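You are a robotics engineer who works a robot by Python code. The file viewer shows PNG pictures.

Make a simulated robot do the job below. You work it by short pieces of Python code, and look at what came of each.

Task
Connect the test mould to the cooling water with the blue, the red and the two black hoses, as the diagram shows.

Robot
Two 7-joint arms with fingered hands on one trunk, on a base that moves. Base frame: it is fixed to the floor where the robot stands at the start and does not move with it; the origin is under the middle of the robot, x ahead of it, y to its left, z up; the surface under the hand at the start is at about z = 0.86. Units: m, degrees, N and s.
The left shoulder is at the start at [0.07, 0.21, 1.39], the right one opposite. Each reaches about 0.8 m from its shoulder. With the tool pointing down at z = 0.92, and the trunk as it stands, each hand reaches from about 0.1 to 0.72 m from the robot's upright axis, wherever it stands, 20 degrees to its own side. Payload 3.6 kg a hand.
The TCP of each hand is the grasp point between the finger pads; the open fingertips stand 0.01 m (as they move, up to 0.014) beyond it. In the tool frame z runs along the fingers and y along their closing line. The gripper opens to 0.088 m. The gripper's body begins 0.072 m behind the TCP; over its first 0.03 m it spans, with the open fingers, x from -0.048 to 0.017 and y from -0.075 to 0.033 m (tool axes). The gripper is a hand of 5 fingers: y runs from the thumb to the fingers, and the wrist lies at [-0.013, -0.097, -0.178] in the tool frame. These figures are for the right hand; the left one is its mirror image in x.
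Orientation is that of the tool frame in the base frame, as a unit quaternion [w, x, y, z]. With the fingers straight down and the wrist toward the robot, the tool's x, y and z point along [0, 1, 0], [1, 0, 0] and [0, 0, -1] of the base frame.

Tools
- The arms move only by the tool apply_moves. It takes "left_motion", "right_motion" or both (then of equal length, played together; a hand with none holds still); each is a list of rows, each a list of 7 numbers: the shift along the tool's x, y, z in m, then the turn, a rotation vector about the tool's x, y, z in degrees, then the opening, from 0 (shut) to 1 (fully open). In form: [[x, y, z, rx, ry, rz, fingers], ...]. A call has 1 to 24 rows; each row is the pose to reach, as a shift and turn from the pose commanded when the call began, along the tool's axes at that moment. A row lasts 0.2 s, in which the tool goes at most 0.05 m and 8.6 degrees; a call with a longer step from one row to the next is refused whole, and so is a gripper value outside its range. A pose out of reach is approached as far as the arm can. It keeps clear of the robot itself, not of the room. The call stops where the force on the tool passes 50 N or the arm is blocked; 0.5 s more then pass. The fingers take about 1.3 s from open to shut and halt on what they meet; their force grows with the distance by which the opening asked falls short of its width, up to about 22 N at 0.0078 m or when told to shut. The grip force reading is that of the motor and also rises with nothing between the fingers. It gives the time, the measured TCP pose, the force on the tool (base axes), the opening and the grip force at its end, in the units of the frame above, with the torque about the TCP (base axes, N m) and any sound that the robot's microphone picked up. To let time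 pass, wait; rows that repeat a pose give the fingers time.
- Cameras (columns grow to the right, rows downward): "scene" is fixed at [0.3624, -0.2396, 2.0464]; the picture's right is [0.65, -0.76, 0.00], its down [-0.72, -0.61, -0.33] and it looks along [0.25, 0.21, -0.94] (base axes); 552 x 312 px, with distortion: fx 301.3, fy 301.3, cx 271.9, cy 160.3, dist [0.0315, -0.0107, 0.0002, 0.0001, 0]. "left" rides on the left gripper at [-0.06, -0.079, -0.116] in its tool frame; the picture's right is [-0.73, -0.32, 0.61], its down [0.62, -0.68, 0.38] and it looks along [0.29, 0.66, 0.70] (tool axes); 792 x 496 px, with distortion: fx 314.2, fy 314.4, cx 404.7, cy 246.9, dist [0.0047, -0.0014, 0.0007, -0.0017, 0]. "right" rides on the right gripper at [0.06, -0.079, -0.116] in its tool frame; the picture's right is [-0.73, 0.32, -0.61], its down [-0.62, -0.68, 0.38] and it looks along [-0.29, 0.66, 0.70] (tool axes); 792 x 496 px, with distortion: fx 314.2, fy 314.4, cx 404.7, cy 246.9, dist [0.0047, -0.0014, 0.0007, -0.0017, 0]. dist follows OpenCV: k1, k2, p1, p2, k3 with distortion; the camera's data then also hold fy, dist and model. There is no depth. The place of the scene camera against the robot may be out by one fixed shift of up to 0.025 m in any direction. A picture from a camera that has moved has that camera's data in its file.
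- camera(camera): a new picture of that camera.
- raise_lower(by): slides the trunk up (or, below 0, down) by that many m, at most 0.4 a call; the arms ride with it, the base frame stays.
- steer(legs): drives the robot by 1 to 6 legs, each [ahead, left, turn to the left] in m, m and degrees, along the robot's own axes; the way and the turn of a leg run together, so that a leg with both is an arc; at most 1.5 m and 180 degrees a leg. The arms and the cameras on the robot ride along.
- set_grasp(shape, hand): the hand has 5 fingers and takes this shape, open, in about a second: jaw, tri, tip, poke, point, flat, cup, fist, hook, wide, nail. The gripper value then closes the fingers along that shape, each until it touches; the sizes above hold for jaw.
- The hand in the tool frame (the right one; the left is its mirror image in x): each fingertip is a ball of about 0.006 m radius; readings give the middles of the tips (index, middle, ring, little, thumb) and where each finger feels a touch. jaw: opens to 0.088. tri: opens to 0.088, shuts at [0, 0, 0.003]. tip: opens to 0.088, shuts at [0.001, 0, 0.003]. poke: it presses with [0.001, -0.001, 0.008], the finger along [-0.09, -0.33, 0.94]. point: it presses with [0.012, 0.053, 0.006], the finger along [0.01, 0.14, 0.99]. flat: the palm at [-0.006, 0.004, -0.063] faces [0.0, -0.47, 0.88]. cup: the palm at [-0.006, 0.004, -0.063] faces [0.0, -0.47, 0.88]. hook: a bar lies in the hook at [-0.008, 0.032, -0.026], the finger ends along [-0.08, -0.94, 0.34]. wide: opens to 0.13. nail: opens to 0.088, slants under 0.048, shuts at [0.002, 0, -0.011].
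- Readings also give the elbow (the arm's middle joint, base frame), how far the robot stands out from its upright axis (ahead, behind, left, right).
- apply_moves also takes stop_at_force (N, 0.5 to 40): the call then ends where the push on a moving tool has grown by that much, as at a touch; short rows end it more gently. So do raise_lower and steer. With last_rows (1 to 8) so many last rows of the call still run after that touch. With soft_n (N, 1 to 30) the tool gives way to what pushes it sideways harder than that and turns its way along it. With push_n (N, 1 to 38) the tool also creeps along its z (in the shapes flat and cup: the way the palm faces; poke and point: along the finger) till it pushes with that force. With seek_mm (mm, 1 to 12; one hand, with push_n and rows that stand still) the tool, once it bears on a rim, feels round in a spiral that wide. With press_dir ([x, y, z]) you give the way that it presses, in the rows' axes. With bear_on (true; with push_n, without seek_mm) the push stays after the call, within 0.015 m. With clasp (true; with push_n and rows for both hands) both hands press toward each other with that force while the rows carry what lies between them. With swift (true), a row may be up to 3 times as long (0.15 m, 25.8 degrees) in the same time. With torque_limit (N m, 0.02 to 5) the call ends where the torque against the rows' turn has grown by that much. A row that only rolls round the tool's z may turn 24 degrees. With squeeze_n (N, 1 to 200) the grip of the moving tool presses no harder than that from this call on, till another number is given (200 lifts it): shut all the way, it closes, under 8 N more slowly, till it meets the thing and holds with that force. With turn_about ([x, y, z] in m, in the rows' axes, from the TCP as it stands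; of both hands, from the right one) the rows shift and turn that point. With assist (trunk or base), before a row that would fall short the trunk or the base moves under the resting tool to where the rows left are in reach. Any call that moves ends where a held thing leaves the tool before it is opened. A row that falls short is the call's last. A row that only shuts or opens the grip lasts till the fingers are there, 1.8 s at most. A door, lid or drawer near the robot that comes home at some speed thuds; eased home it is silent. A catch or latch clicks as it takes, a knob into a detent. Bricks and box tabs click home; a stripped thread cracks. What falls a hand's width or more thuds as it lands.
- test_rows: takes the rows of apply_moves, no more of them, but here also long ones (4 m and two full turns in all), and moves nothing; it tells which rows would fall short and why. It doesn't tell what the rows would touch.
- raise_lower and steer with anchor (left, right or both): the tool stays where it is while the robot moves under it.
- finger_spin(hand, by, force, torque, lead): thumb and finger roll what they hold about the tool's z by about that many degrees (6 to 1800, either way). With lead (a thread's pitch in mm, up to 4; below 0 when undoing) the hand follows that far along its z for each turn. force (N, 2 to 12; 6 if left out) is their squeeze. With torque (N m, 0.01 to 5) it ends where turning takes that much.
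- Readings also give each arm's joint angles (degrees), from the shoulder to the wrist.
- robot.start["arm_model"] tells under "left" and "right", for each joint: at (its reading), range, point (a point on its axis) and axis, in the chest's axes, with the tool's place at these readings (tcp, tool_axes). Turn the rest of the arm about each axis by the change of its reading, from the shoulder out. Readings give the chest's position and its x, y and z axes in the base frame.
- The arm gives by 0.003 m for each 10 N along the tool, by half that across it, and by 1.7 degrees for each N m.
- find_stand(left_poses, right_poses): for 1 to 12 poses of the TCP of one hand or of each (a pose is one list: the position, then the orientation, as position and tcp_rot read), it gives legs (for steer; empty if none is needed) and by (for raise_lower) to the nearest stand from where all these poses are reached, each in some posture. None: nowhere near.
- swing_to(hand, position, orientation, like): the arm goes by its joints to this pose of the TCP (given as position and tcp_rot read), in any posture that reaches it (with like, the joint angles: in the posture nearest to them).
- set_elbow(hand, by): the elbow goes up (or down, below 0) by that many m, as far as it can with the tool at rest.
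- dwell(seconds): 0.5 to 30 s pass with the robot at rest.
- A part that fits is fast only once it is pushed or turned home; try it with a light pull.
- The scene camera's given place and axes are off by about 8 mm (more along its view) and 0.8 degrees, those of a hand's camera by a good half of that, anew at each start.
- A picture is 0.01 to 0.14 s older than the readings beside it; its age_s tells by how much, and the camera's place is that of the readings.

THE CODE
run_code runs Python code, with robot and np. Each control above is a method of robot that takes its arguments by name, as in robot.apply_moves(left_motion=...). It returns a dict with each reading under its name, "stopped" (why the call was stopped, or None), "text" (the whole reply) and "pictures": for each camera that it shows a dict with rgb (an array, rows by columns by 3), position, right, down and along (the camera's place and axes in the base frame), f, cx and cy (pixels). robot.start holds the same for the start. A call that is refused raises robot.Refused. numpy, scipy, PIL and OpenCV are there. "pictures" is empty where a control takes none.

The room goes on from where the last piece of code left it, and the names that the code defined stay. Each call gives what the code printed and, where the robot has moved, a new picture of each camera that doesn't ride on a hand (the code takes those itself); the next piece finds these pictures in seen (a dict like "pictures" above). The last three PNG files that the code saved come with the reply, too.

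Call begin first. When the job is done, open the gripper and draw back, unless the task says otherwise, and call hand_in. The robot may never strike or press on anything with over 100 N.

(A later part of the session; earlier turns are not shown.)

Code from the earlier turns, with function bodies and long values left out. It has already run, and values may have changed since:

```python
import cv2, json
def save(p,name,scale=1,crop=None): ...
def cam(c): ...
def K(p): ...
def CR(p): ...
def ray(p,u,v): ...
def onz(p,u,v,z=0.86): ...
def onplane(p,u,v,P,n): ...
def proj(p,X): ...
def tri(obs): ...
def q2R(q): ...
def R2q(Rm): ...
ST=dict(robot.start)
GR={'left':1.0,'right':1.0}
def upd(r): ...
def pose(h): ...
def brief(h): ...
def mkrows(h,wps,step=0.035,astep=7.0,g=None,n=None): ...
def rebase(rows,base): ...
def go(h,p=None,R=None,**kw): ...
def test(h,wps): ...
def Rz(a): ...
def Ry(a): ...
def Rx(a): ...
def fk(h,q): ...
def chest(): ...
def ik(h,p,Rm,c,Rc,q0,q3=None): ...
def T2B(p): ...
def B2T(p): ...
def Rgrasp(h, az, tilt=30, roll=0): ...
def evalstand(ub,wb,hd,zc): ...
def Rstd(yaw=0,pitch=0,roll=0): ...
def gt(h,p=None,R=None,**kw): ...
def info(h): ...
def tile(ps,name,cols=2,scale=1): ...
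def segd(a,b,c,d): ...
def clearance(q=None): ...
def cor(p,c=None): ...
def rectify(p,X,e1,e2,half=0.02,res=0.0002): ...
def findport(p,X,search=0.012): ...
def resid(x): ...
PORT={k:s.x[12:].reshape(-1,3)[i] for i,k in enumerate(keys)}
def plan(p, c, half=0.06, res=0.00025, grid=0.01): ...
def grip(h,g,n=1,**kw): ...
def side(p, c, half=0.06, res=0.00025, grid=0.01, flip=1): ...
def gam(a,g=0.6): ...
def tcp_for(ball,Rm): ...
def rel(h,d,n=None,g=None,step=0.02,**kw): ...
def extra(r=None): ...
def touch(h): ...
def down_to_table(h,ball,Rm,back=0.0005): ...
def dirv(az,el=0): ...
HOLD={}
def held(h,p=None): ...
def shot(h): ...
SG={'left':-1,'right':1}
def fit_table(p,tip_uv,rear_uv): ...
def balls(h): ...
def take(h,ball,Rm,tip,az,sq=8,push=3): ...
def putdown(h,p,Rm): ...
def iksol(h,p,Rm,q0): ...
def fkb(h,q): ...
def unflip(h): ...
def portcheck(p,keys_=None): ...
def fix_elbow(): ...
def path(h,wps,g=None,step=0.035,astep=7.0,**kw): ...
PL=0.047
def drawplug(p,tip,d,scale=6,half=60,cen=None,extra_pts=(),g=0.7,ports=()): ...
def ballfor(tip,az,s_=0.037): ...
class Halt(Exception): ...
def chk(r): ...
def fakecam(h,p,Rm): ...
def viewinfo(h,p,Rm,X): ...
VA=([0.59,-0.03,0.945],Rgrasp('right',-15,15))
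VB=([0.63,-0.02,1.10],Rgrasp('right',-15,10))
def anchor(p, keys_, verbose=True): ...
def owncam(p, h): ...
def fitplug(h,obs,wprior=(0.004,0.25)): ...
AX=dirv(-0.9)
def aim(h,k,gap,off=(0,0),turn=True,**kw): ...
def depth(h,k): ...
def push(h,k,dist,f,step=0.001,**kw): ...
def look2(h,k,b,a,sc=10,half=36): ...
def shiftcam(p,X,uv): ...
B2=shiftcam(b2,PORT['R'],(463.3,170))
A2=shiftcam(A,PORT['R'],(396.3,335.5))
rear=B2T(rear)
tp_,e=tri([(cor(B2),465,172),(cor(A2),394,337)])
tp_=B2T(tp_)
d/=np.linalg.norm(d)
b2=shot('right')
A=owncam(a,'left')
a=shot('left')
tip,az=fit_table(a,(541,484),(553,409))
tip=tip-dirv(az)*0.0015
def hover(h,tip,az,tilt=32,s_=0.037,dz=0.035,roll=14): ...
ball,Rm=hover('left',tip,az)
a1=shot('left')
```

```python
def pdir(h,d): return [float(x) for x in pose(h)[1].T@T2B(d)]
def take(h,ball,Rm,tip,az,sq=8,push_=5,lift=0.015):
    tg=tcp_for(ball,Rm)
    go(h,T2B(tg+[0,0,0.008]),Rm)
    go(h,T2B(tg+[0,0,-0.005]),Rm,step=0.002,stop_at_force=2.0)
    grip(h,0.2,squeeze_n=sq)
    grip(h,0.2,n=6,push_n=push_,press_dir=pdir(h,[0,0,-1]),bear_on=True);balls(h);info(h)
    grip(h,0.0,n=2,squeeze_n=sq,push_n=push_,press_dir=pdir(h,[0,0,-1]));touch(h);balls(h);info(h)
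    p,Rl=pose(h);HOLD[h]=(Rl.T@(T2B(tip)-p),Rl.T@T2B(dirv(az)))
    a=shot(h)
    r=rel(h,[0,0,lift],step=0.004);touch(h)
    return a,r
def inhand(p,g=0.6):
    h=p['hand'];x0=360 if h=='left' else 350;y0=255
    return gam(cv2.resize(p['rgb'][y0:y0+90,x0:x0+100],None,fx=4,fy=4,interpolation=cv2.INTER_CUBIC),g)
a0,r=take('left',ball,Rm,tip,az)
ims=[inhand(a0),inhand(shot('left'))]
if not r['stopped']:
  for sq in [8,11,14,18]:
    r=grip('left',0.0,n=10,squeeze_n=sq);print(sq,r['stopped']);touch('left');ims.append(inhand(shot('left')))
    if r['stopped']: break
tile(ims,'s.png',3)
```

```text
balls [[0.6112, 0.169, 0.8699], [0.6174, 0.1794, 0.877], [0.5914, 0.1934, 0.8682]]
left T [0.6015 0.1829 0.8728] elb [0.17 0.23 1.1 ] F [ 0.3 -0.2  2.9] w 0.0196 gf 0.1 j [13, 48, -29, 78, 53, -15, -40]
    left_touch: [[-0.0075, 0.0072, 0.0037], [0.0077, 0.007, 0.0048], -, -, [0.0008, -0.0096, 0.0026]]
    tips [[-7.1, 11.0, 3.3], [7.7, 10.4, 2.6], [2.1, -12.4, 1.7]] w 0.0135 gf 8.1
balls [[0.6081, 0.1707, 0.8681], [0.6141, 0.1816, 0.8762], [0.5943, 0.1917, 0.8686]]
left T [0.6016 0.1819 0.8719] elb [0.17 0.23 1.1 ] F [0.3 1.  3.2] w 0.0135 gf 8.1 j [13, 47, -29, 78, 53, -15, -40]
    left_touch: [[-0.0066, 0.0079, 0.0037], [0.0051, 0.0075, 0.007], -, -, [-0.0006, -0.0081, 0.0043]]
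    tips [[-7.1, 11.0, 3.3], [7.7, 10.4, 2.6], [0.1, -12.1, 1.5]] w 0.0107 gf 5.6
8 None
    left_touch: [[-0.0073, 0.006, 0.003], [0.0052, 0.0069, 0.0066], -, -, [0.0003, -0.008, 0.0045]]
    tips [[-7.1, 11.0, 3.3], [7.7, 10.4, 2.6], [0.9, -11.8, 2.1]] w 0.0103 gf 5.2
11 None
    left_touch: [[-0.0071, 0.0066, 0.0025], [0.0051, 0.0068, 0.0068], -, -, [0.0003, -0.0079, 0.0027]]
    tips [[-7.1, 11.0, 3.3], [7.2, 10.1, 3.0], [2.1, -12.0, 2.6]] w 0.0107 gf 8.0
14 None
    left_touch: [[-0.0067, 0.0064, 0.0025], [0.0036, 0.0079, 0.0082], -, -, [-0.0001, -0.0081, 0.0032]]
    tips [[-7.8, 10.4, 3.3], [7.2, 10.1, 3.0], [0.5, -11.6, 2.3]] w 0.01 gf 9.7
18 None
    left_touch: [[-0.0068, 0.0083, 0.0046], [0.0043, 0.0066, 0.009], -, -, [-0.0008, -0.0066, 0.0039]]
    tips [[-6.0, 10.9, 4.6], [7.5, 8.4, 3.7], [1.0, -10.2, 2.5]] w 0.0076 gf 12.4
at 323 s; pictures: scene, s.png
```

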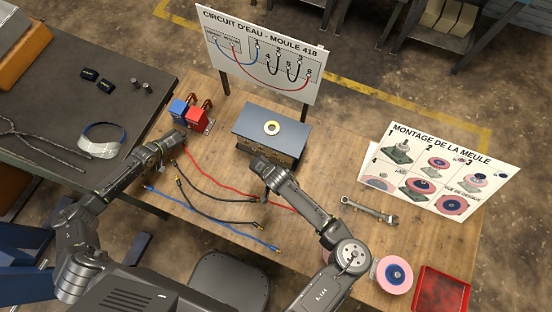

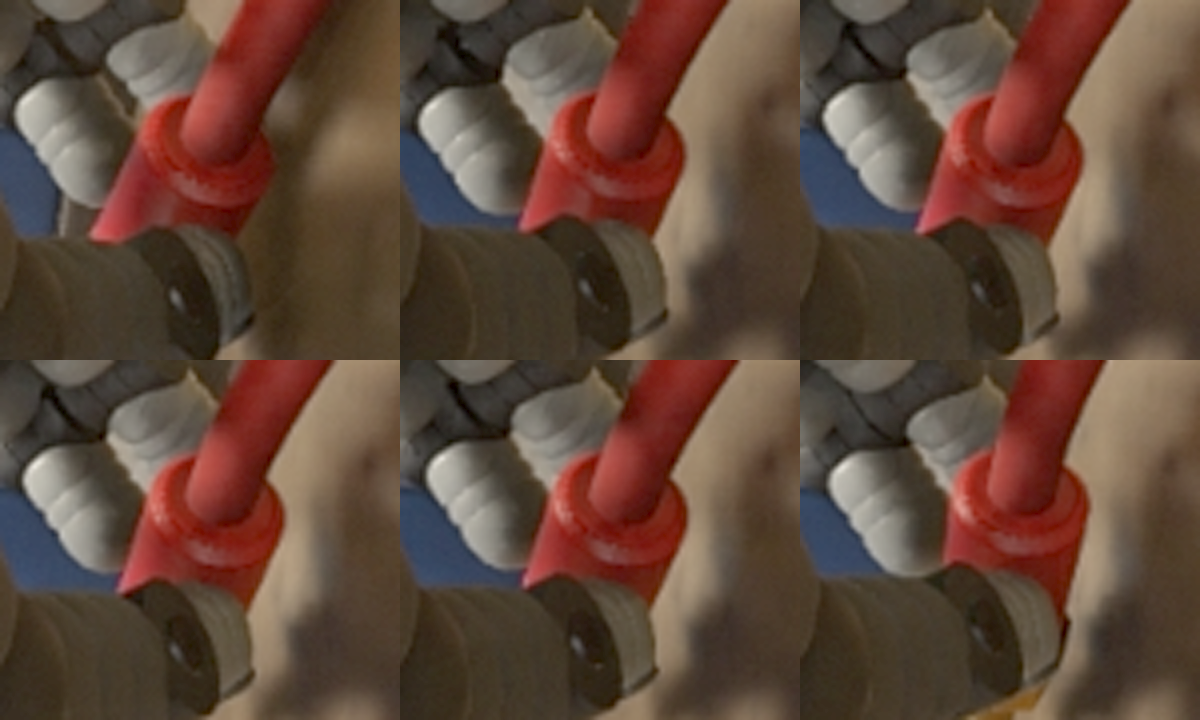

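```python
grip('left',0.0,squeeze_n=7)
def putdown(h,p,Rm,up=0.035):
    gt(h,[p[0],p[1],0.895],Rm,step=0.02)
    go(h,T2B([p[0],p[1],0.868]),Rm,step=0.003,stop_at_force=2.0)
    grip(h,0.32);rel(h,[0,0,up])
putdown('left',[0.585,0.155],Rgrasp('left',35,32,-14))
a=shot('left');save(drawplug(a,[0.615,0.176,0.869],dirv(35),scale=7,half=60),'s.png')
```

```text
left T [0.5835 0.1551 0.8962] elb [0.17 0.26 1.14] F [-0.1  0.6 -0.9] w 0.0099 gf 5.2 j [18, 58, -42, 84, 100, -13, -82]
at 331 s; pictures: scene, s.png
```

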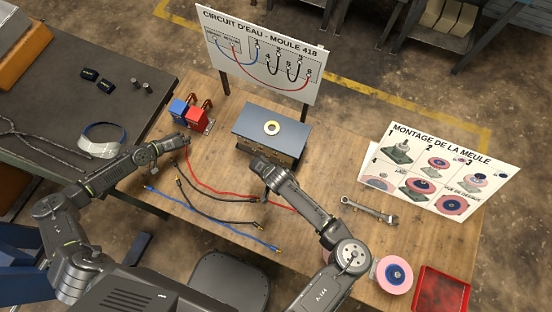

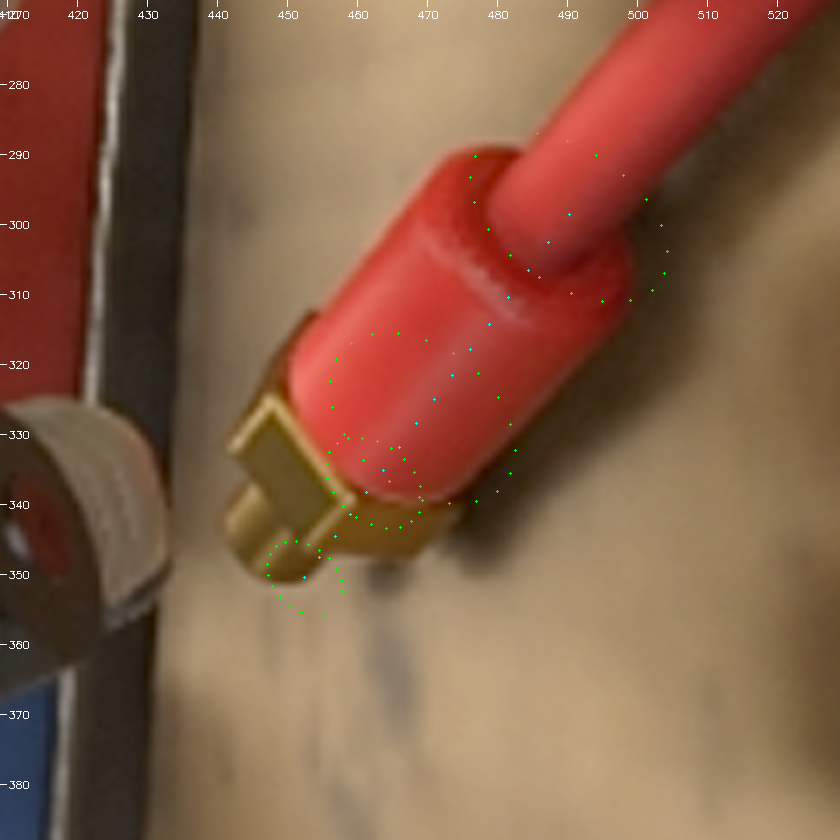

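```python
def fit_table(p,tip_uv,rear_uv):
    q=cor(p);a=B2T(onz(q,*tip_uv,0.869));b=B2T(onz(q,*rear_uv,0.869));d=a-b
    az=np.degrees(np.arctan2(d[1],d[0]));print('len',round(np.linalg.norm(d),4))
    return (a+b)/2+dirv(az)*PL/2,az
tip,az=fit_table(a,(447.5,345.5),(485,302.5));print(tip,az)
gt('right',[0.57,-0.2,1.10],VB[1]);gt('right',*VB)
ball,Rm=hover('left',tip,az,dz=0.02,roll=13)
a0,r=take('left',ball,Rm,tip,az,sq=7);chk(r)
a1=shot('left')
chk(gt('left',[0.59,0.15,0.93],Rgrasp('left',20,32,-13),step=0.02));print(clearance())
chk(aim('left','R',0.018,step=0.02,astep=6));touch('left');print(clearance())
b1=shot('right')
gt('right',[0.58,-0.03,1.06],VA[1]);gt('right',*VA);b2=shot('right');a=shot('left');touch('left')
B1,B2,A=anchor(b1,'RD'),anchor(b2,'RD'),owncam(a,'left')
def look3(h,k,B1,B2,A,sc=8,half=36):
    t,d=held(h);tile([drawplug(x,*held(h,x),scale=sc,half=half,ports=k,cen=t-d*(0.008 if x is not A else 0.04)) for x in (B1,B2,A)],'s.png',3)
look3('left','R',B1,B2,A)
tile([inhand(x) for x in (a0,a1,a)],'l.png',3)
```

```text
len 0.0469
[0.622  0.1738 0.869 ] 29.471948231549213
right T [ 0.5693 -0.2     1.0976] elb [ 0.38 -0.54  1.28] F [ 0.1 -0.9 -0.4] w 0.0275 gf 0.1 j [83, 32, -86, 97, 81, -53, -12]
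right T [ 0.6309 -0.0191  1.1018] elb [ 0.4  -0.34  1.28] F [-0.7  0.  -0.7] w 0.0275 gf 0.0 j [84, -8, -84, 49, 84, -53, -23]
left T [0.5881 0.1559 0.8906] elb [0.18 0.25 1.13] F [ 0.4 -0.2  0.2] w 0.0289 gf 0.1 j [17, 54, -35, 79, 108, -22, -97]
balls [[0.5925, 0.1391, 0.869], [0.602, 0.1475, 0.8771], [0.5836, 0.1681, 0.8687]]
left T [0.5884 0.1549 0.8727] elb [0.18 0.24 1.12] F [-0.5  1.2  3.9] w 0.0187 gf 0.1 j [17, 51, -35, 75, 110, -23, -102]
    left_touch: [[-0.0073, 0.0071, 0.0032], [0.0069, 0.0069, 0.0051], -, -, [-0.0006, -0.0085, 0.0038]]
    tips [[-6.6, 10.7, 2.8], [6.8, 10.2, 3.6], [1.8, -12.2, 2.3]] w 0.0114 gf 7.3
balls [[0.5907, 0.1429, 0.8691], [0.6, 0.1504, 0.8752], [0.5852, 0.1666, 0.8687]]
left T [0.5885 0.1551 0.8724] elb [0.18 0.24 1.12] F [-0.   0.2  3. ] w 0.0114 gf 7.3 j [17, 51, -35, 75, 110, -23, -102]
    left_touch: [[-0.0078, 0.0064, 0.0033], [0.0048, 0.0066, 0.0063], -, -, [0.0, -0.0086, 0.0037]]
    tips [[-9.1, 10.8, 3.1], [6.8, 10.2, 3.6], [1.3, -12.3, 2.4]] w 0.0107 gf 5.4
left T [0.5895 0.1498 0.9289] elb [0.18 0.26 1.14] F [ 1.3  0.4 -0.5] w 0.0107 gf 5.0 j [20, 56, -33, 81, 111, -34, -101]
0.10225343110794592
    left_touch: [[-0.007, 0.0078, 0.0029], [0.0041, 0.0063, 0.0053], -, -, [0.0009, -0.0075, 0.0046]]
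    tips [[-8.1, 10.8, 2.9], [6.8, 10.2, 3.6], [1.3, -12.4, 2.3]] w 0.0117 gf 5.1
0.12179949502827823
right T [ 0.5805 -0.0304  1.0587] elb [ 0.4  -0.38  1.26] F [-0.5  0.6  0.1] w 0.0275 gf 0.0 j [81, 2, -92, 73, 68, -48, -2]
right T [ 0.5911 -0.0299  0.9446] elb [ 0.38 -0.36  1.19] F [-0.2 -0.3  0.4] w 0.0275 gf 0.2 j [69, -3, -94, 58, 64, -38, -10]
    left_touch: [[-0.0071, 0.0072, 0.0032], [0.0041, 0.0066, 0.0042], -, -, [0.0003, -0.0085, 0.0036]]
    tips [[-8.1, 10.8, 2.9], [6.8, 10.2, 3.6], [1.3, -12.4, 2.3]] w 0.0121 gf 4.8
anchored 1 [0.  2.  1.6]
anchored 1 [-0.8  0.6 -0.1]
at 354 s; pictures: scene, s.png, l.png
```

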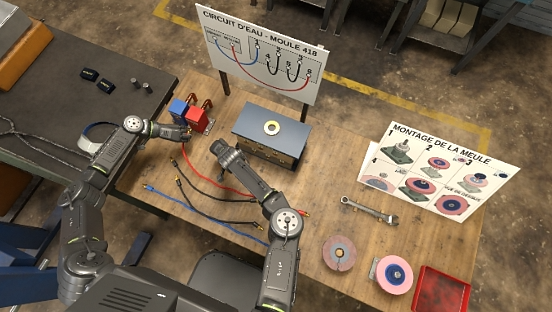

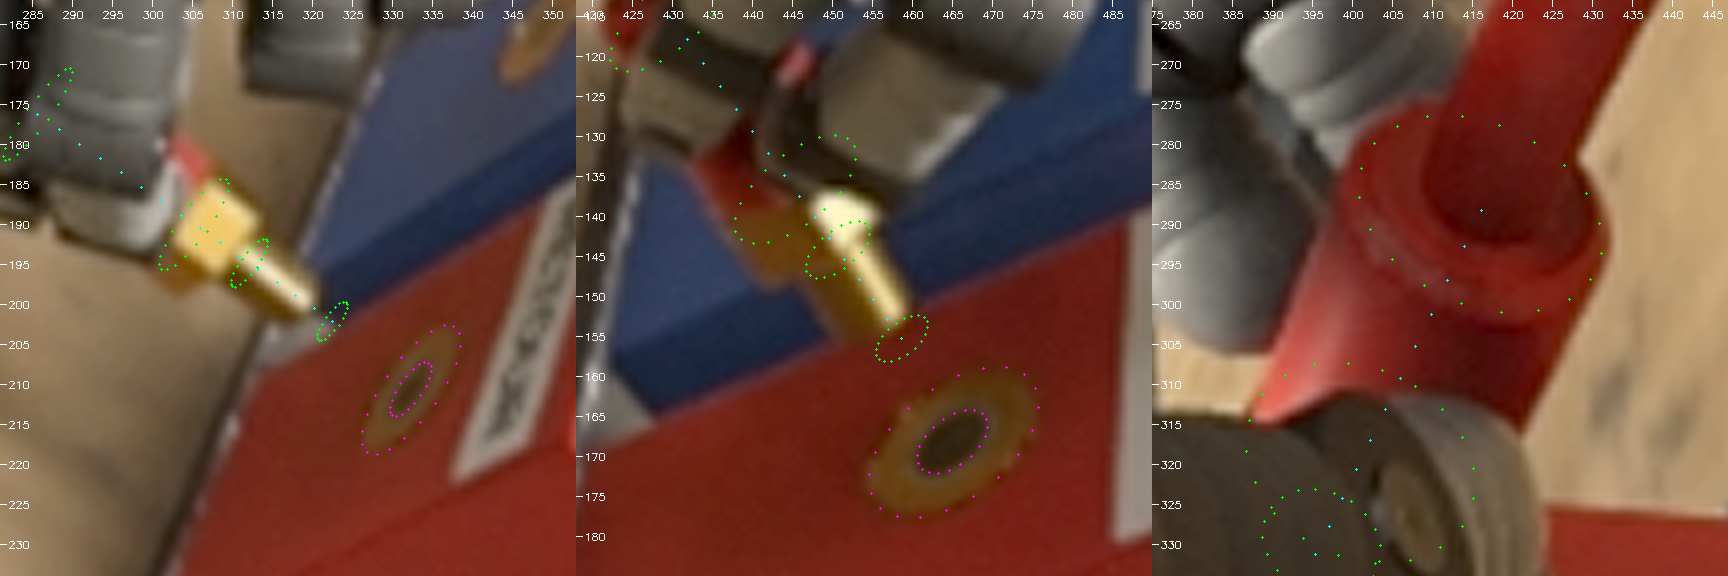

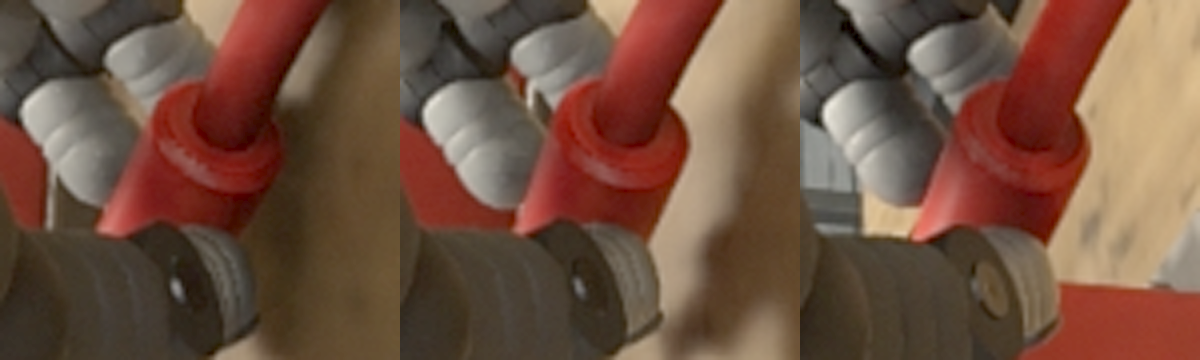

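```python
fitplug('left',[(B1,0,(318.3,200.5),0.6),(B1,0.014,(309.3,193.3),0.9),(B2,0,(455.5,153.8),0.6),(B2,0.014,(448.3,143.3),0.9),(A,PL,(415.7,288.7),1.0)])
chk(aim('left','R',0.012));chk(aim('left','R',0.003,turn=False,stop_at_force=2));depth('left','R');touch('left')
b2=shot('right');a=shot('left');look2('left','R',b2,a)
```

```text
res [ 1.4  1.5  0.2 -0.2 -0.6  0.2 -0.2 -1.9  0.2 -0.4 -0.5 -0.5 -0.7  0.3 -0.2] sd [0.4 1.2 0.8 0.9 2.1]
tip [0.6404 0.1396 0.9334] az -4.9 el -3.9 grip point in tool [-2.5 -2.3  0.9]
depth mm -4.3 lateral [-0.8 -0.1] F [ 0.2 -0.7 -0.2]
    left_touch: [[-0.0071, 0.0071, 0.0025], [0.0046, 0.0062, 0.0051], -, -, [0.0001, -0.0084, 0.0037]]
    tips [[-8.1, 10.8, 2.9], [6.8, 10.2, 3.6], [1.3, -12.4, 2.3]] w 0.0121 gf 4.6
at 356 s; pictures: scene, s.png
```

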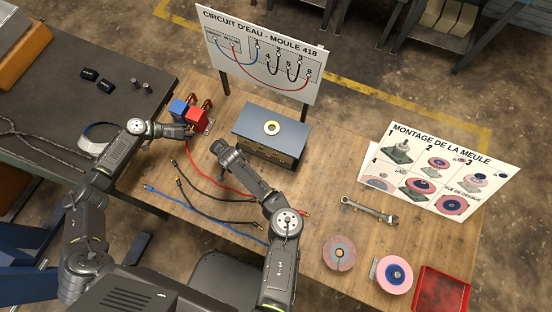

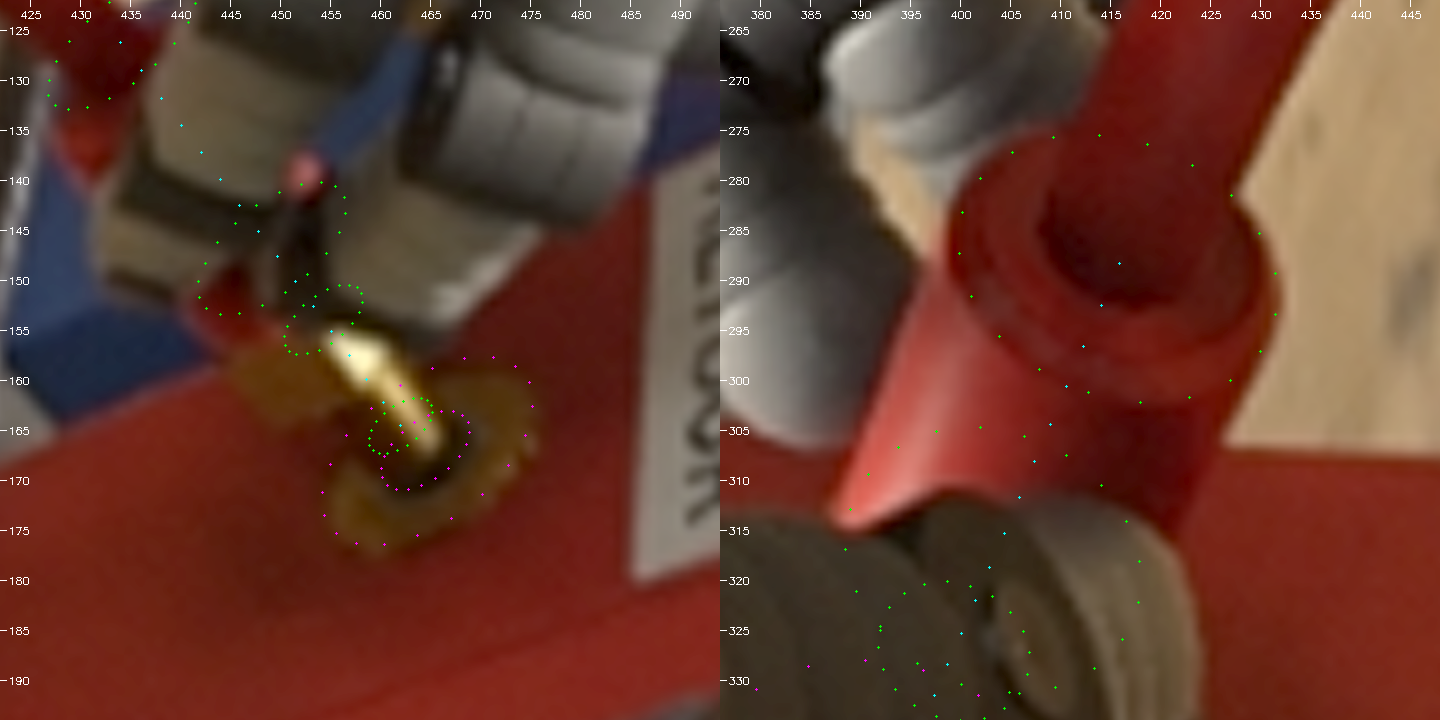

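```python
def sounds():
    return [l for l in ST['text'].split('\n') if any(w in l.lower() for w in ('sound','click','heard','thud','snap','micro'))]
def steppush(h,k,first=0.005,step=0.002,n=8,sq=11,fmax=20):
    r=rel(h,AX*first,step=0.002,stop_at_force=4);depth(h,k)
    if r['stopped']: return r
    for i in range(n):
        r=rel(h,AX*step,n=1,squeeze_n=sq);depth(h,k);print('     w',ST[h+'_grip_width'],'gf',ST[h+'_grip_force'],sounds())
        if r['stopped'] or sounds() or -B2T(ST[h+'_force'])[0]>fmax: break
    return r
r=steppush('left','R');extra()
b2=shot('right');a=shot('left');look2('left','R',b2,a)
```

```text
depth mm 2.4 lateral [ 0.1 -1. ] F [-0.7  0.5  0. ]
depth mm 2.9 lateral [-1.1 -0.4] F [-2.4  0.6 -1.3]
     w 0.011 gf 7.9 []
depth mm 5.4 lateral [-1.2 -0.9] F [-4.8 -0.7 -0.2]
     w 0.0111 gf 11.0 []
depth mm 5.6 lateral [-0.8 -1.9] F [-6.8  0.6  0.3]
     w 0.011 gf 11.3 []
depth mm 9.8 lateral [ 0.1 -1.6] F [-7.5  1.6  1.4]
     w 0.0112 gf 10.6 []
depth mm 9.9 lateral [ 0.4 -1.3] F [-7.9  1.5  0. ]
     w 0.0113 gf 11.1 []
depth mm 11.1 lateral [ 0.2 -1.4] F [-10.7   1.4   1.9]
     w 0.0111 gf 11.1 []
depth mm 12.8 lateral [-0.3 -0.4] F [-11.5   1.6   2.5]
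     w 0.0113 gf 11.1 []
depth mm 13.8 lateral [0.3 0.9] F [-12.    1.9   3.3]
     w 0.0114 gf 10.9 []
  > left_touch: [[-0.0059, 0.0071, 0.0034], [0.0061, 0.0061, 0.0057], -, -, [0.0022, -0.0079, 0.003]]
at 363 s; pictures: scene, s.png
```

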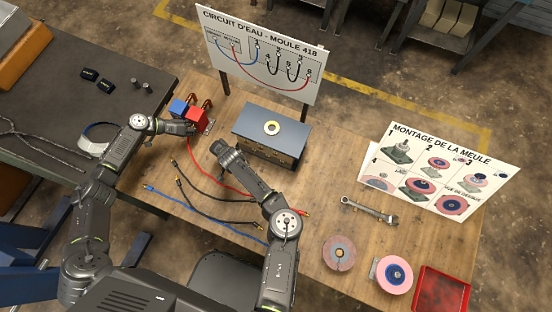

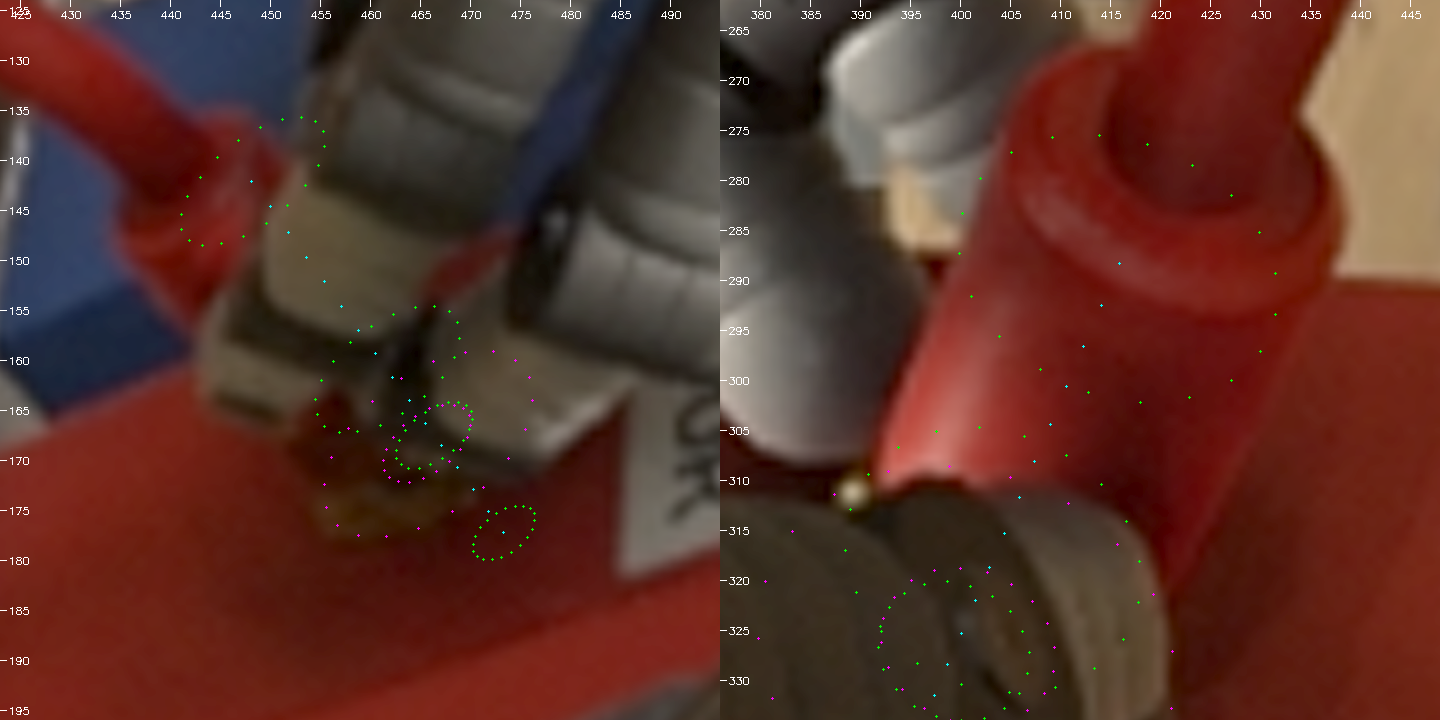

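```python
def rearfit(k,obs):
    X,e=tri([(cor(p),u,v) for p,u,v in obs]);X=B2T(X);P=B2T(PORT[k]);g=(P-X)@AX
    print('rear',X,'err',e.round(4),'rear to ring mm',round(g*1000,1),'lateral',((X+AX*g-P)[1:]*1000).round(1));return X
rearfit('R',[(b2,443,143.5),(owncam(a,'left'),421.5,279.5)])
info('left');touch('left');print(ST['left_ft_torque'],ST['left_fingertips'])
tile([gam(a['rgb'][200:420,200:520]),gam(b2['rgb'][30:250,300:620])],'l.png',2,2.5)
```

```text
rear [0.6232 0.1375 0.9311] err [0.0004 0.0004] rear to ring mm 36.0 lateral [-2.4 -1.9]
left T [0.6376 0.1386 0.9365] elb [0.26 0.21 1.13] F [-12.    1.9   3.3] w 0.0114 gf 10.9 j [37, 43, -33, 52, 115, -60, -127]
    left_touch: [[-0.0059, 0.0071, 0.0034], [0.0061, 0.0061, 0.0057], -, -, [0.0022, -0.0079, 0.003]]
    tips [[-7.8, 10.3, 3.7], [6.8, 9.0, 2.3], [2.6, -10.9, 2.1]] w 0.0114 gf 10.9
[0.02, 0.01, 0.02] [[-0.0078, 0.0103, 0.0037], [0.0068, 0.009, 0.0023], [0.0226, -0.0045, -0.0544], [0.0307, -0.0048, -0.0595], [0.0026, -0.0109, 0.0021]]
at 363 s; pictures: l.png
```

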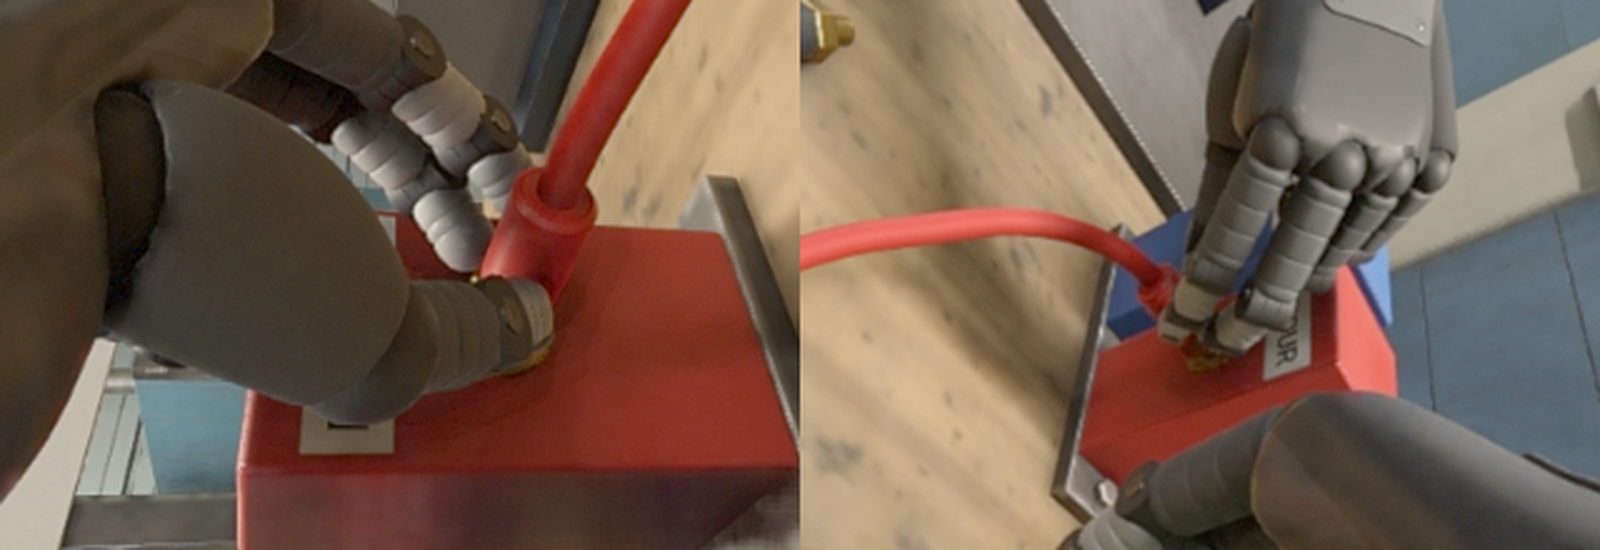

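```python
for i in range(5):
    r=rel('left',AX*0.0015,n=1,squeeze_n=15);depth('left','R');print('     w',ST['left_grip_width'],'gf',ST['left_grip_force'],'T',B2T(ST['left_ft_torque']).round(2),sounds())
    if r['stopped'] or sounds() or -B2T(ST['left_force'])[0]>22: break
extra()
b2=shot('right');a=shot('left');look2('left','R',b2,a)
```

```text
depth mm 14.8 lateral [-0.  0.] F [-12.8   2.5   5. ]
     w 0.0106 gf 15.1 T [0.02 0.01 0.  ] []
depth mm 15.1 lateral [0.1 1.4] F [-14.3   1.8   5.6]
     w 0.0102 gf 14.7 T [0.02 0.07 0.02] []
depth mm 17.0 lateral [-0.6  0.8] F [-14.7   2.    5.4]
     w 0.011 gf 14.8 T [-0.    0.03  0.02] []
depth mm 17.8 lateral [-0.7  1.5] F [-16.4   3.1   6. ]
     w 0.0115 gf 15.1 T [0.02 0.07 0.04] []
depth mm 21.0 lateral [0.9 1.8] F [-12.    5.6   9.1]
     w 0.0124 gf 5.1 T [0.07 0.08 0.03] []
  > left_touch: [[-0.0086, 0.0071, 0.0039], [0.0046, 0.006, 0.0071], -, -, [-0.0027, -0.0081, 0.0036]]
at 367 s; pictures: scene, s.png
```

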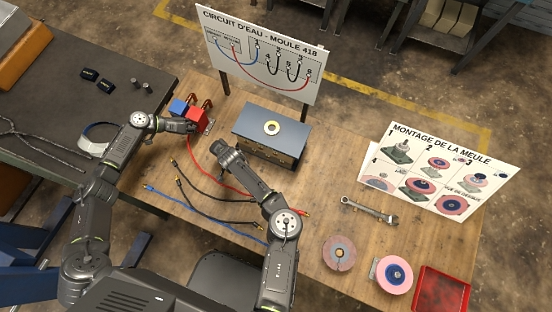

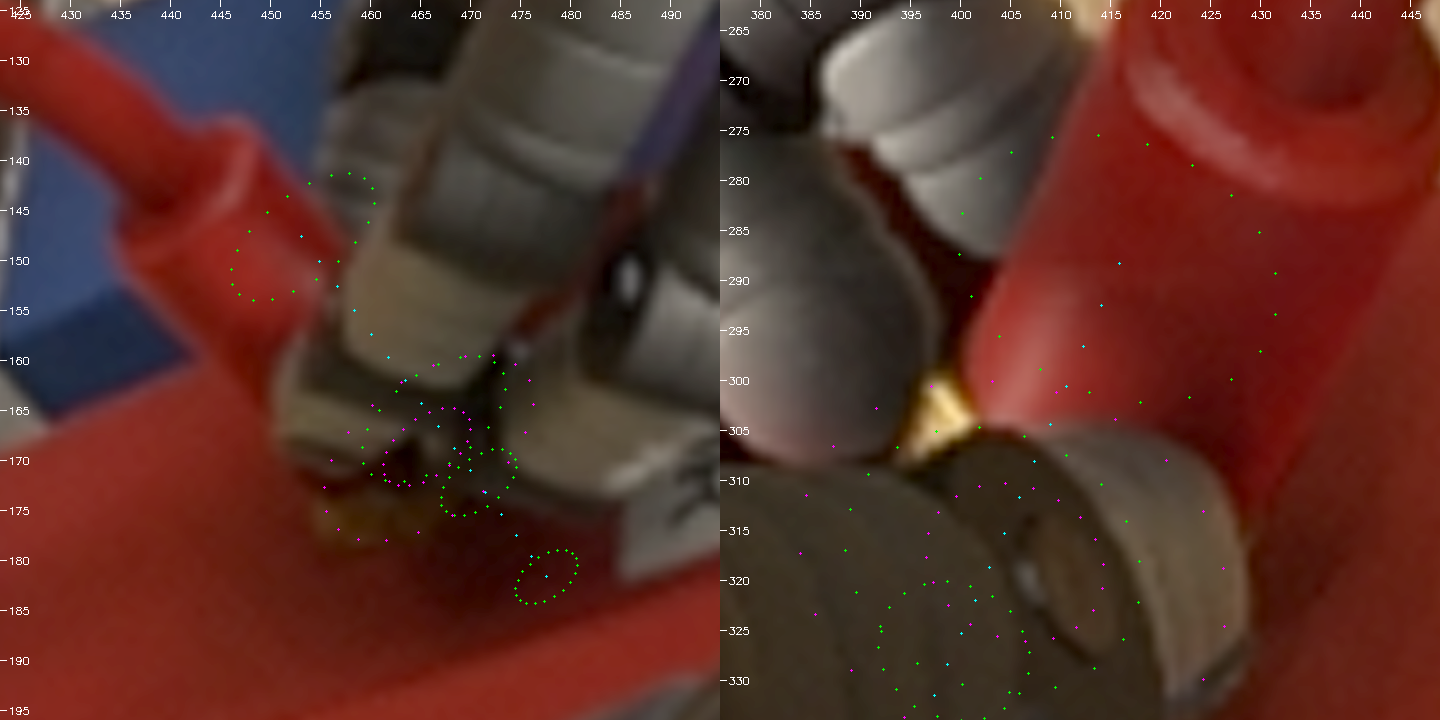

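```python
rel('left',-AX*0.004,n=2,squeeze_n=6);depth('left','R')
grip('left',0.32);extra()
rel('left',[-0.015,0,0.03])
b2=shot('right');a=shot('left')
PR=B2T(PORT['R'])
tile([drawplug(x,PR+AX*0.014,AX,scale=10,half=40,ports='R',cen=PR-AX*0.015) for x in (b2,a)],'s.png',2)
```

```text
depth mm 20.6 lateral [1.  1.8] F [-6.5  4.2  6.5]
  > left_mean force: [-0.29, 0.49, 0.69]
  > right_mean force: [-0.02, 0.24, 0.15]
at 372 s; pictures: scene, s.png
```

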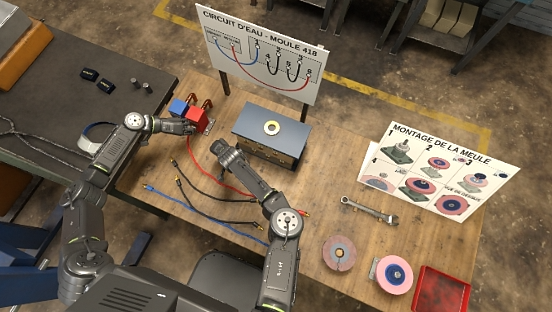

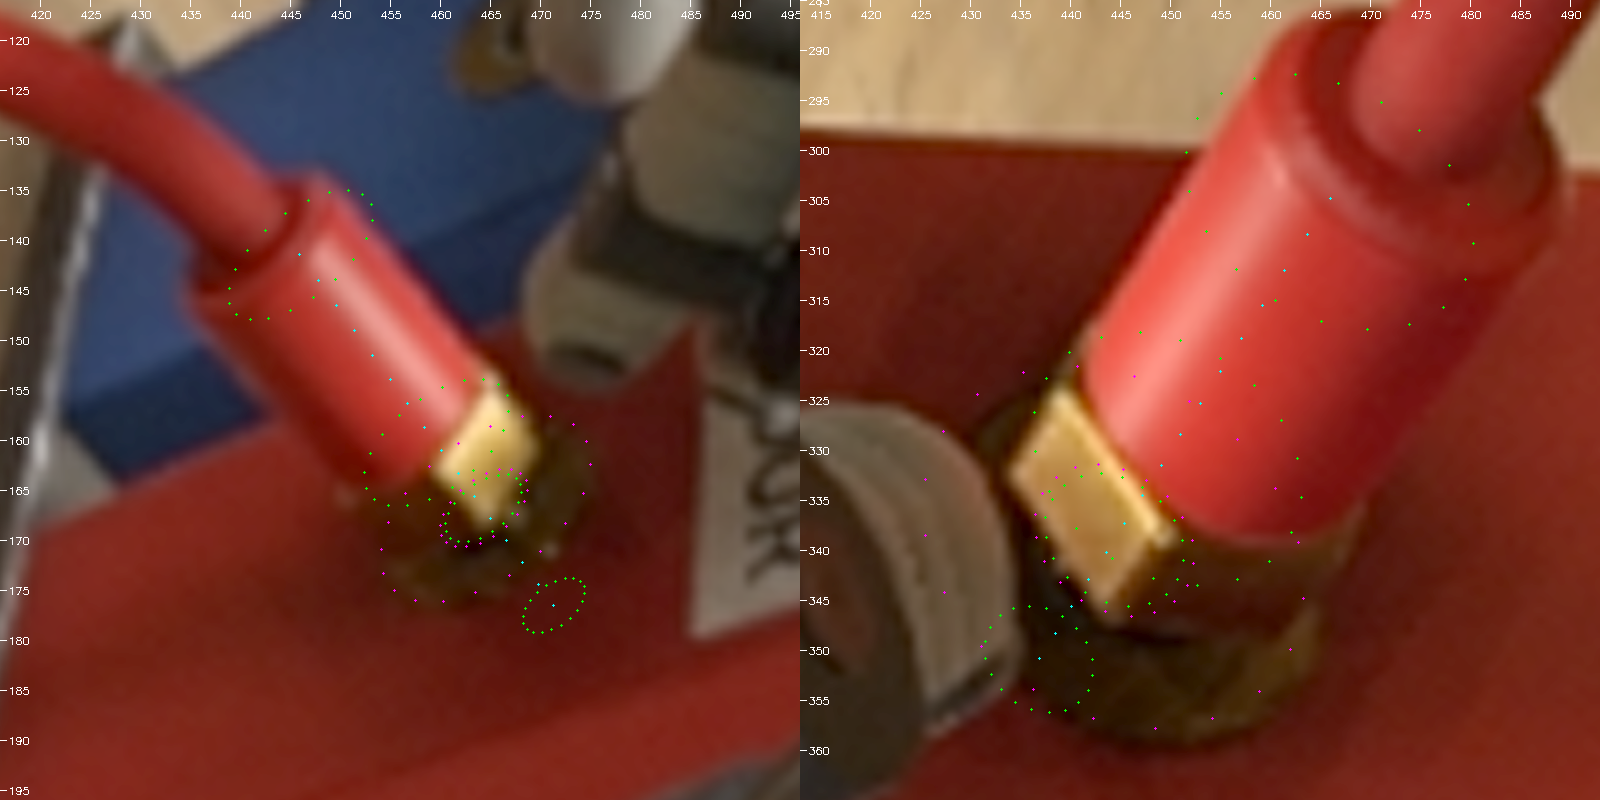

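```python
gt('right',[0.55,-0.25,1.02],Rgrasp('right',-15,15))
VT=([0.63,0.065,1.0],Rgrasp('left',-30,0))
viewinfo('left',*VT,PR);print(test('left',[(T2B([0.60,0.09,1.02]),Rgrasp('left',-10,20)),(T2B(VT[0]),VT[1])]))
chk(gt('left',[0.60,0.08,1.02],Rgrasp('left',-10,20)));chk(gt('left',*VT));print(clearance())
a=shot('left');save(a,'l.png')
save(gam(plan(a,PR-AX*0.015,0.035,0.0001,0.005)),'s.png')
```

```text
right T [ 0.5501 -0.2476  1.0226] elb [ 0.35 -0.59  1.24] F [-0.7  0.6 -0.1] w 0.0275 gf 0.1 j [75, 40, -92, 105, 68, -43, -11]
[0.63, 0.065, 1.0] cam [0.619 0.163 1.112] px [573. 465.] dist 0.185 dir [ 0.22 -0.13 -0.97] ik 0.024 [76, 34, -87, 45, 118, -81, -113] [0.36 0.16 1.24]
left hand would fall short: row 4 (row 4: joint 6 at its end (1 is at the shoulder); short by 0.014 m and 9.0 degrees; no clear posture reaches the last pose from here; it does with the base 0.1 m ahead and 0.0 to the left; it does with the tool turned by [29.0, -7.0, 0.0] degrees about the base axes; with assist the robot looks for a place from which the rows are in reach)
left fingertips at the last pose, as now bent (base frame): [[0.573, 0.226, 0.996], [0.588, 0.223, 0.996], [0.607, 0.245, 1.045], [0.617, 0.244, 1.051], [0.59, 0.264, 0.997]]
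left T [0.5989 0.0808 1.0196] elb [0.27 0.24 1.19] F [ 0.2  0.1 -0.4] w 0.0295 gf 0.0 j [51, 50, -48, 75, 101, -73, -96]
  > left hand out of reach, approached as far as the arm can: row 2 (row 2: joint 5, 6 at its end (1 is at the shoulder); short by 0.004 m and 2.0 degrees)
off by 0.0092
left T [0.622  0.0669 1.004 ] elb [0.38 0.14 1.29] F [ 0.2 -0.6 -0.9] w 0.0295 gf 0.1 j [89, 28, -131, 37, 160, -79, -126]
0.2503611331030856
at 379 s; pictures: scene, l.png, s.png
```

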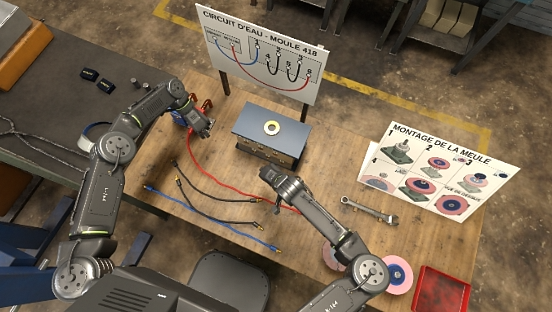

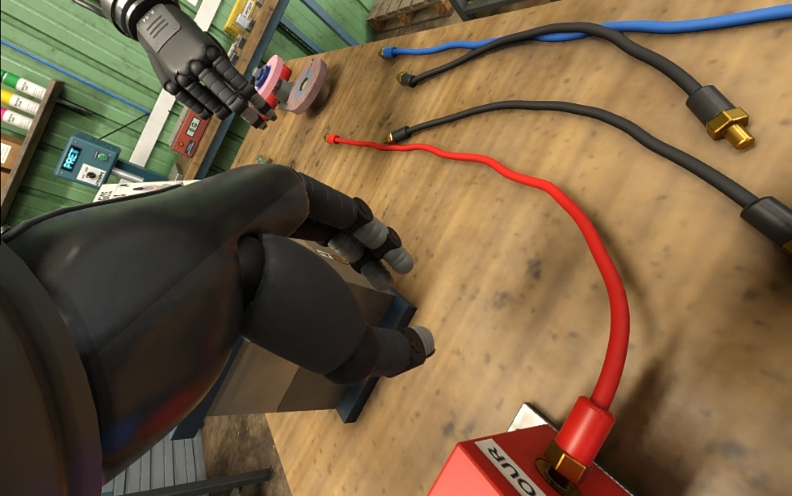

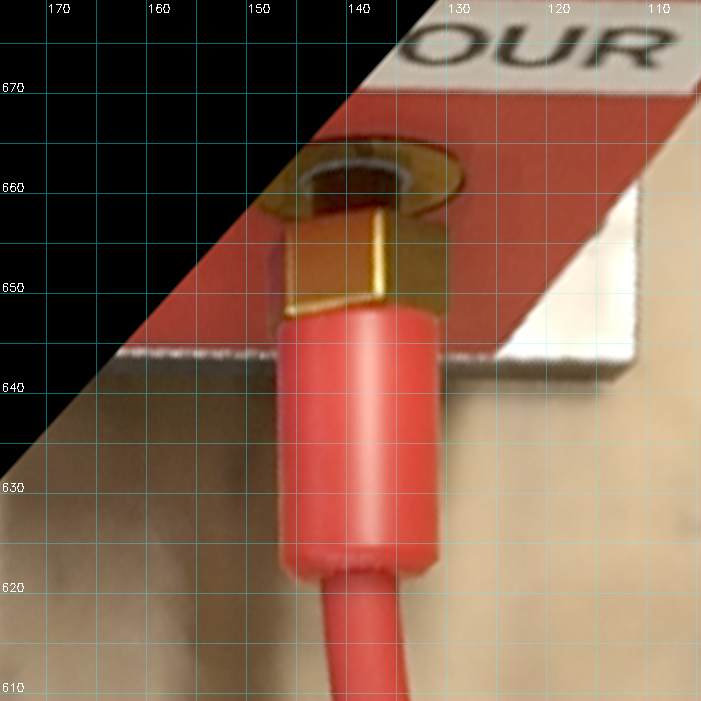

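```python
chk(gt('left',[0.58,0.04,1.02],Rgrasp('left',0,35)))
upd(robot.set_elbow(hand='left',by=-0.15));info('left');print(clearance())
Rp=Rgrasp('left',-1,72,22)
rear=np.array([0.6225,0.139,0.933])
tg=tcp_for(rear-AX*0.011,Rp);print(tg)
for q3 in (-60,-40,-20,0):
    q,e,el=iksol('left',tg,Rp,[20,40,q3,90,60,-35,-80]);print(q.round(),round(e,4),el.round(2),round(clearance(q),3))
print(B2T(fakecam('left',tg,Rp)['position']))
grip('left',0.4)
chk(gt('left',tg+[-0.005,0,0.05],Rp));print(clearance())
gt('right',[0.58,-0.06,1.03],VA[1]);gt('right',[0.59,-0.03,0.95],VA[1])
b2=shot('right');a=shot('left');tile([a,b2],'l.png')
```

```text
left T [0.5795 0.0413 1.0212] elb [0.26 0.27 1.31] F [ 0.  -0.2 -0.2] w 0.0295 gf 0.1 j [97, 62, -124, 100, 128, -18, -98]
left T [0.5794 0.041  1.0214] elb [0.22 0.26 1.17] F [ 0.4  0.3 -0.3] w 0.0295 gf 0.2 j [33, 56, -38, 100, 86, -50, -81]
0.11104348072214844
[0.6086 0.1389 0.9339]
[  31.   62.  -59.   85.  135.  -10. -172.] 0.0029 [0.2  0.27 1.17] 0.103
[  18.   56.  -40.   84.  115.  -17. -161.] 0.0 [0.18 0.26 1.14] 0.115
[   9.   47.  -20.   84.   96.  -28. -153.] 0.0 [0.16 0.23 1.1 ] 0.138
[   6.   32.   -0.   84.   79.  -44. -155.] 0.0 [0.15 0.18 1.05] 0.172
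[0.485  0.2227 0.9444]
left T [0.6039 0.1372 0.9823] elb [0.16 0.27 1.15] F [-0.2  0.2 -0.2] w 0.035 gf 0.1 j [14, 60, -31, 94, 96, -21, -140]
0.10976347984539225
right T [ 0.5791 -0.0614  1.0271] elb [ 0.4  -0.41  1.24] F [0.7 0.2 0.3] w 0.0275 gf 0.2 j [76, 7, -90, 78, 64, -48, -3]
right T [ 0.5887 -0.0289  0.952 ] elb [ 0.38 -0.36  1.2 ] F [0.1 0.3 0.9] w 0.0275 gf 0.2 j [69, -3, -93, 60, 63, -39, -10]
at 393 s; pictures: scene, l.png
```

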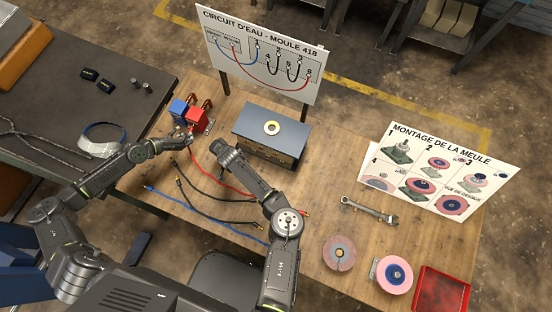

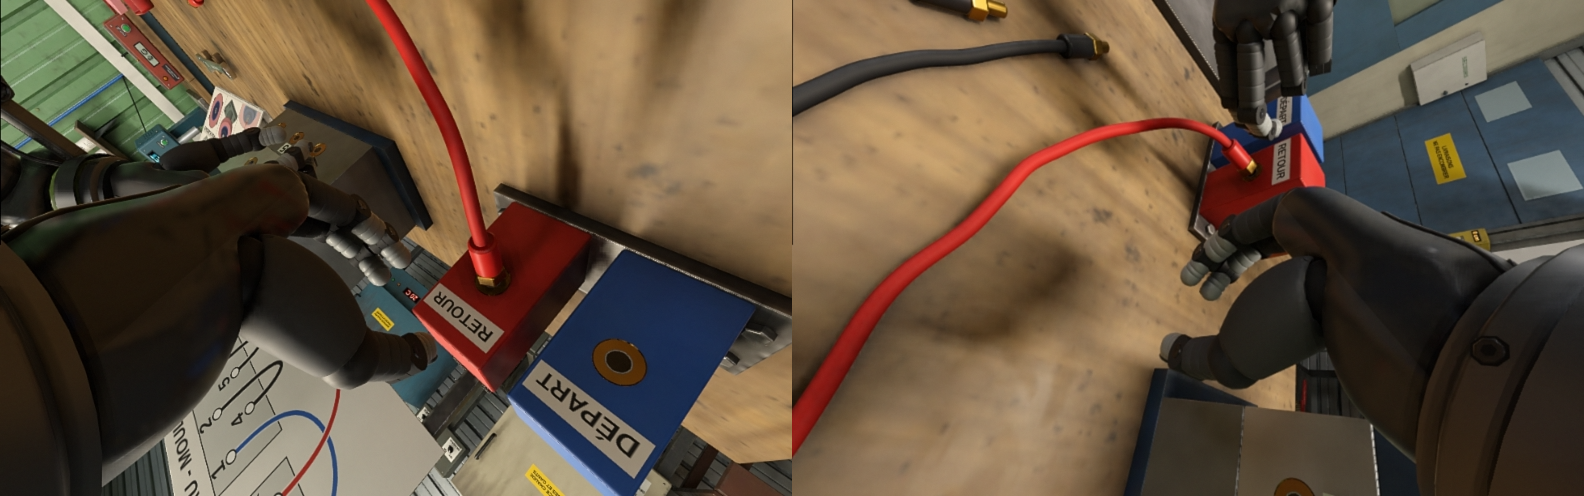

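```python
tg=tcp_for(rear-AX*0.009+[0,0,-0.001],Rp)
chk(gt('left',tg+[0,0,0.015],Rp,step=0.01))
r=gt('left',tg,Rp,step=0.003,stop_at_force=4)
grip('left',0.0,squeeze_n=10);touch('left');info('left')
b2=shot('right');a=shot('left')
tile([drawplug(x,PR+AX*0.009,AX,scale=7,half=55,ports='R',cen=PR-AX*0.035) for x in (b2,a)],'s.png',2)
```

```text
left T [0.6102 0.1422 0.9489] elb [0.16 0.25 1.12] F [0.1 0.6 0.3] w 0.035 gf 0.3 j [12, 54, -28, 88, 101, -22, -151]
left T [0.6118 0.138  0.9333] elb [0.16 0.24 1.11] F [-0.3 -0.7  0. ] w 0.035 gf 0.1 j [12, 51, -28, 85, 102, -23, -155]
    tips [[-8.5, 5.1, 3.3], [8.5, -6.5, -0.6], [-1.4, -10.4, 3.1]] w 0.0001 gf 9.8
left T [0.6106 0.136  0.9337] elb [0.17 0.24 1.12] F [-4.8  0.2 -0.3] w 0.0001 gf 9.8 j [12, 51, -28, 85, 101, -23, -154]
at 401 s; pictures: scene, s.png
```

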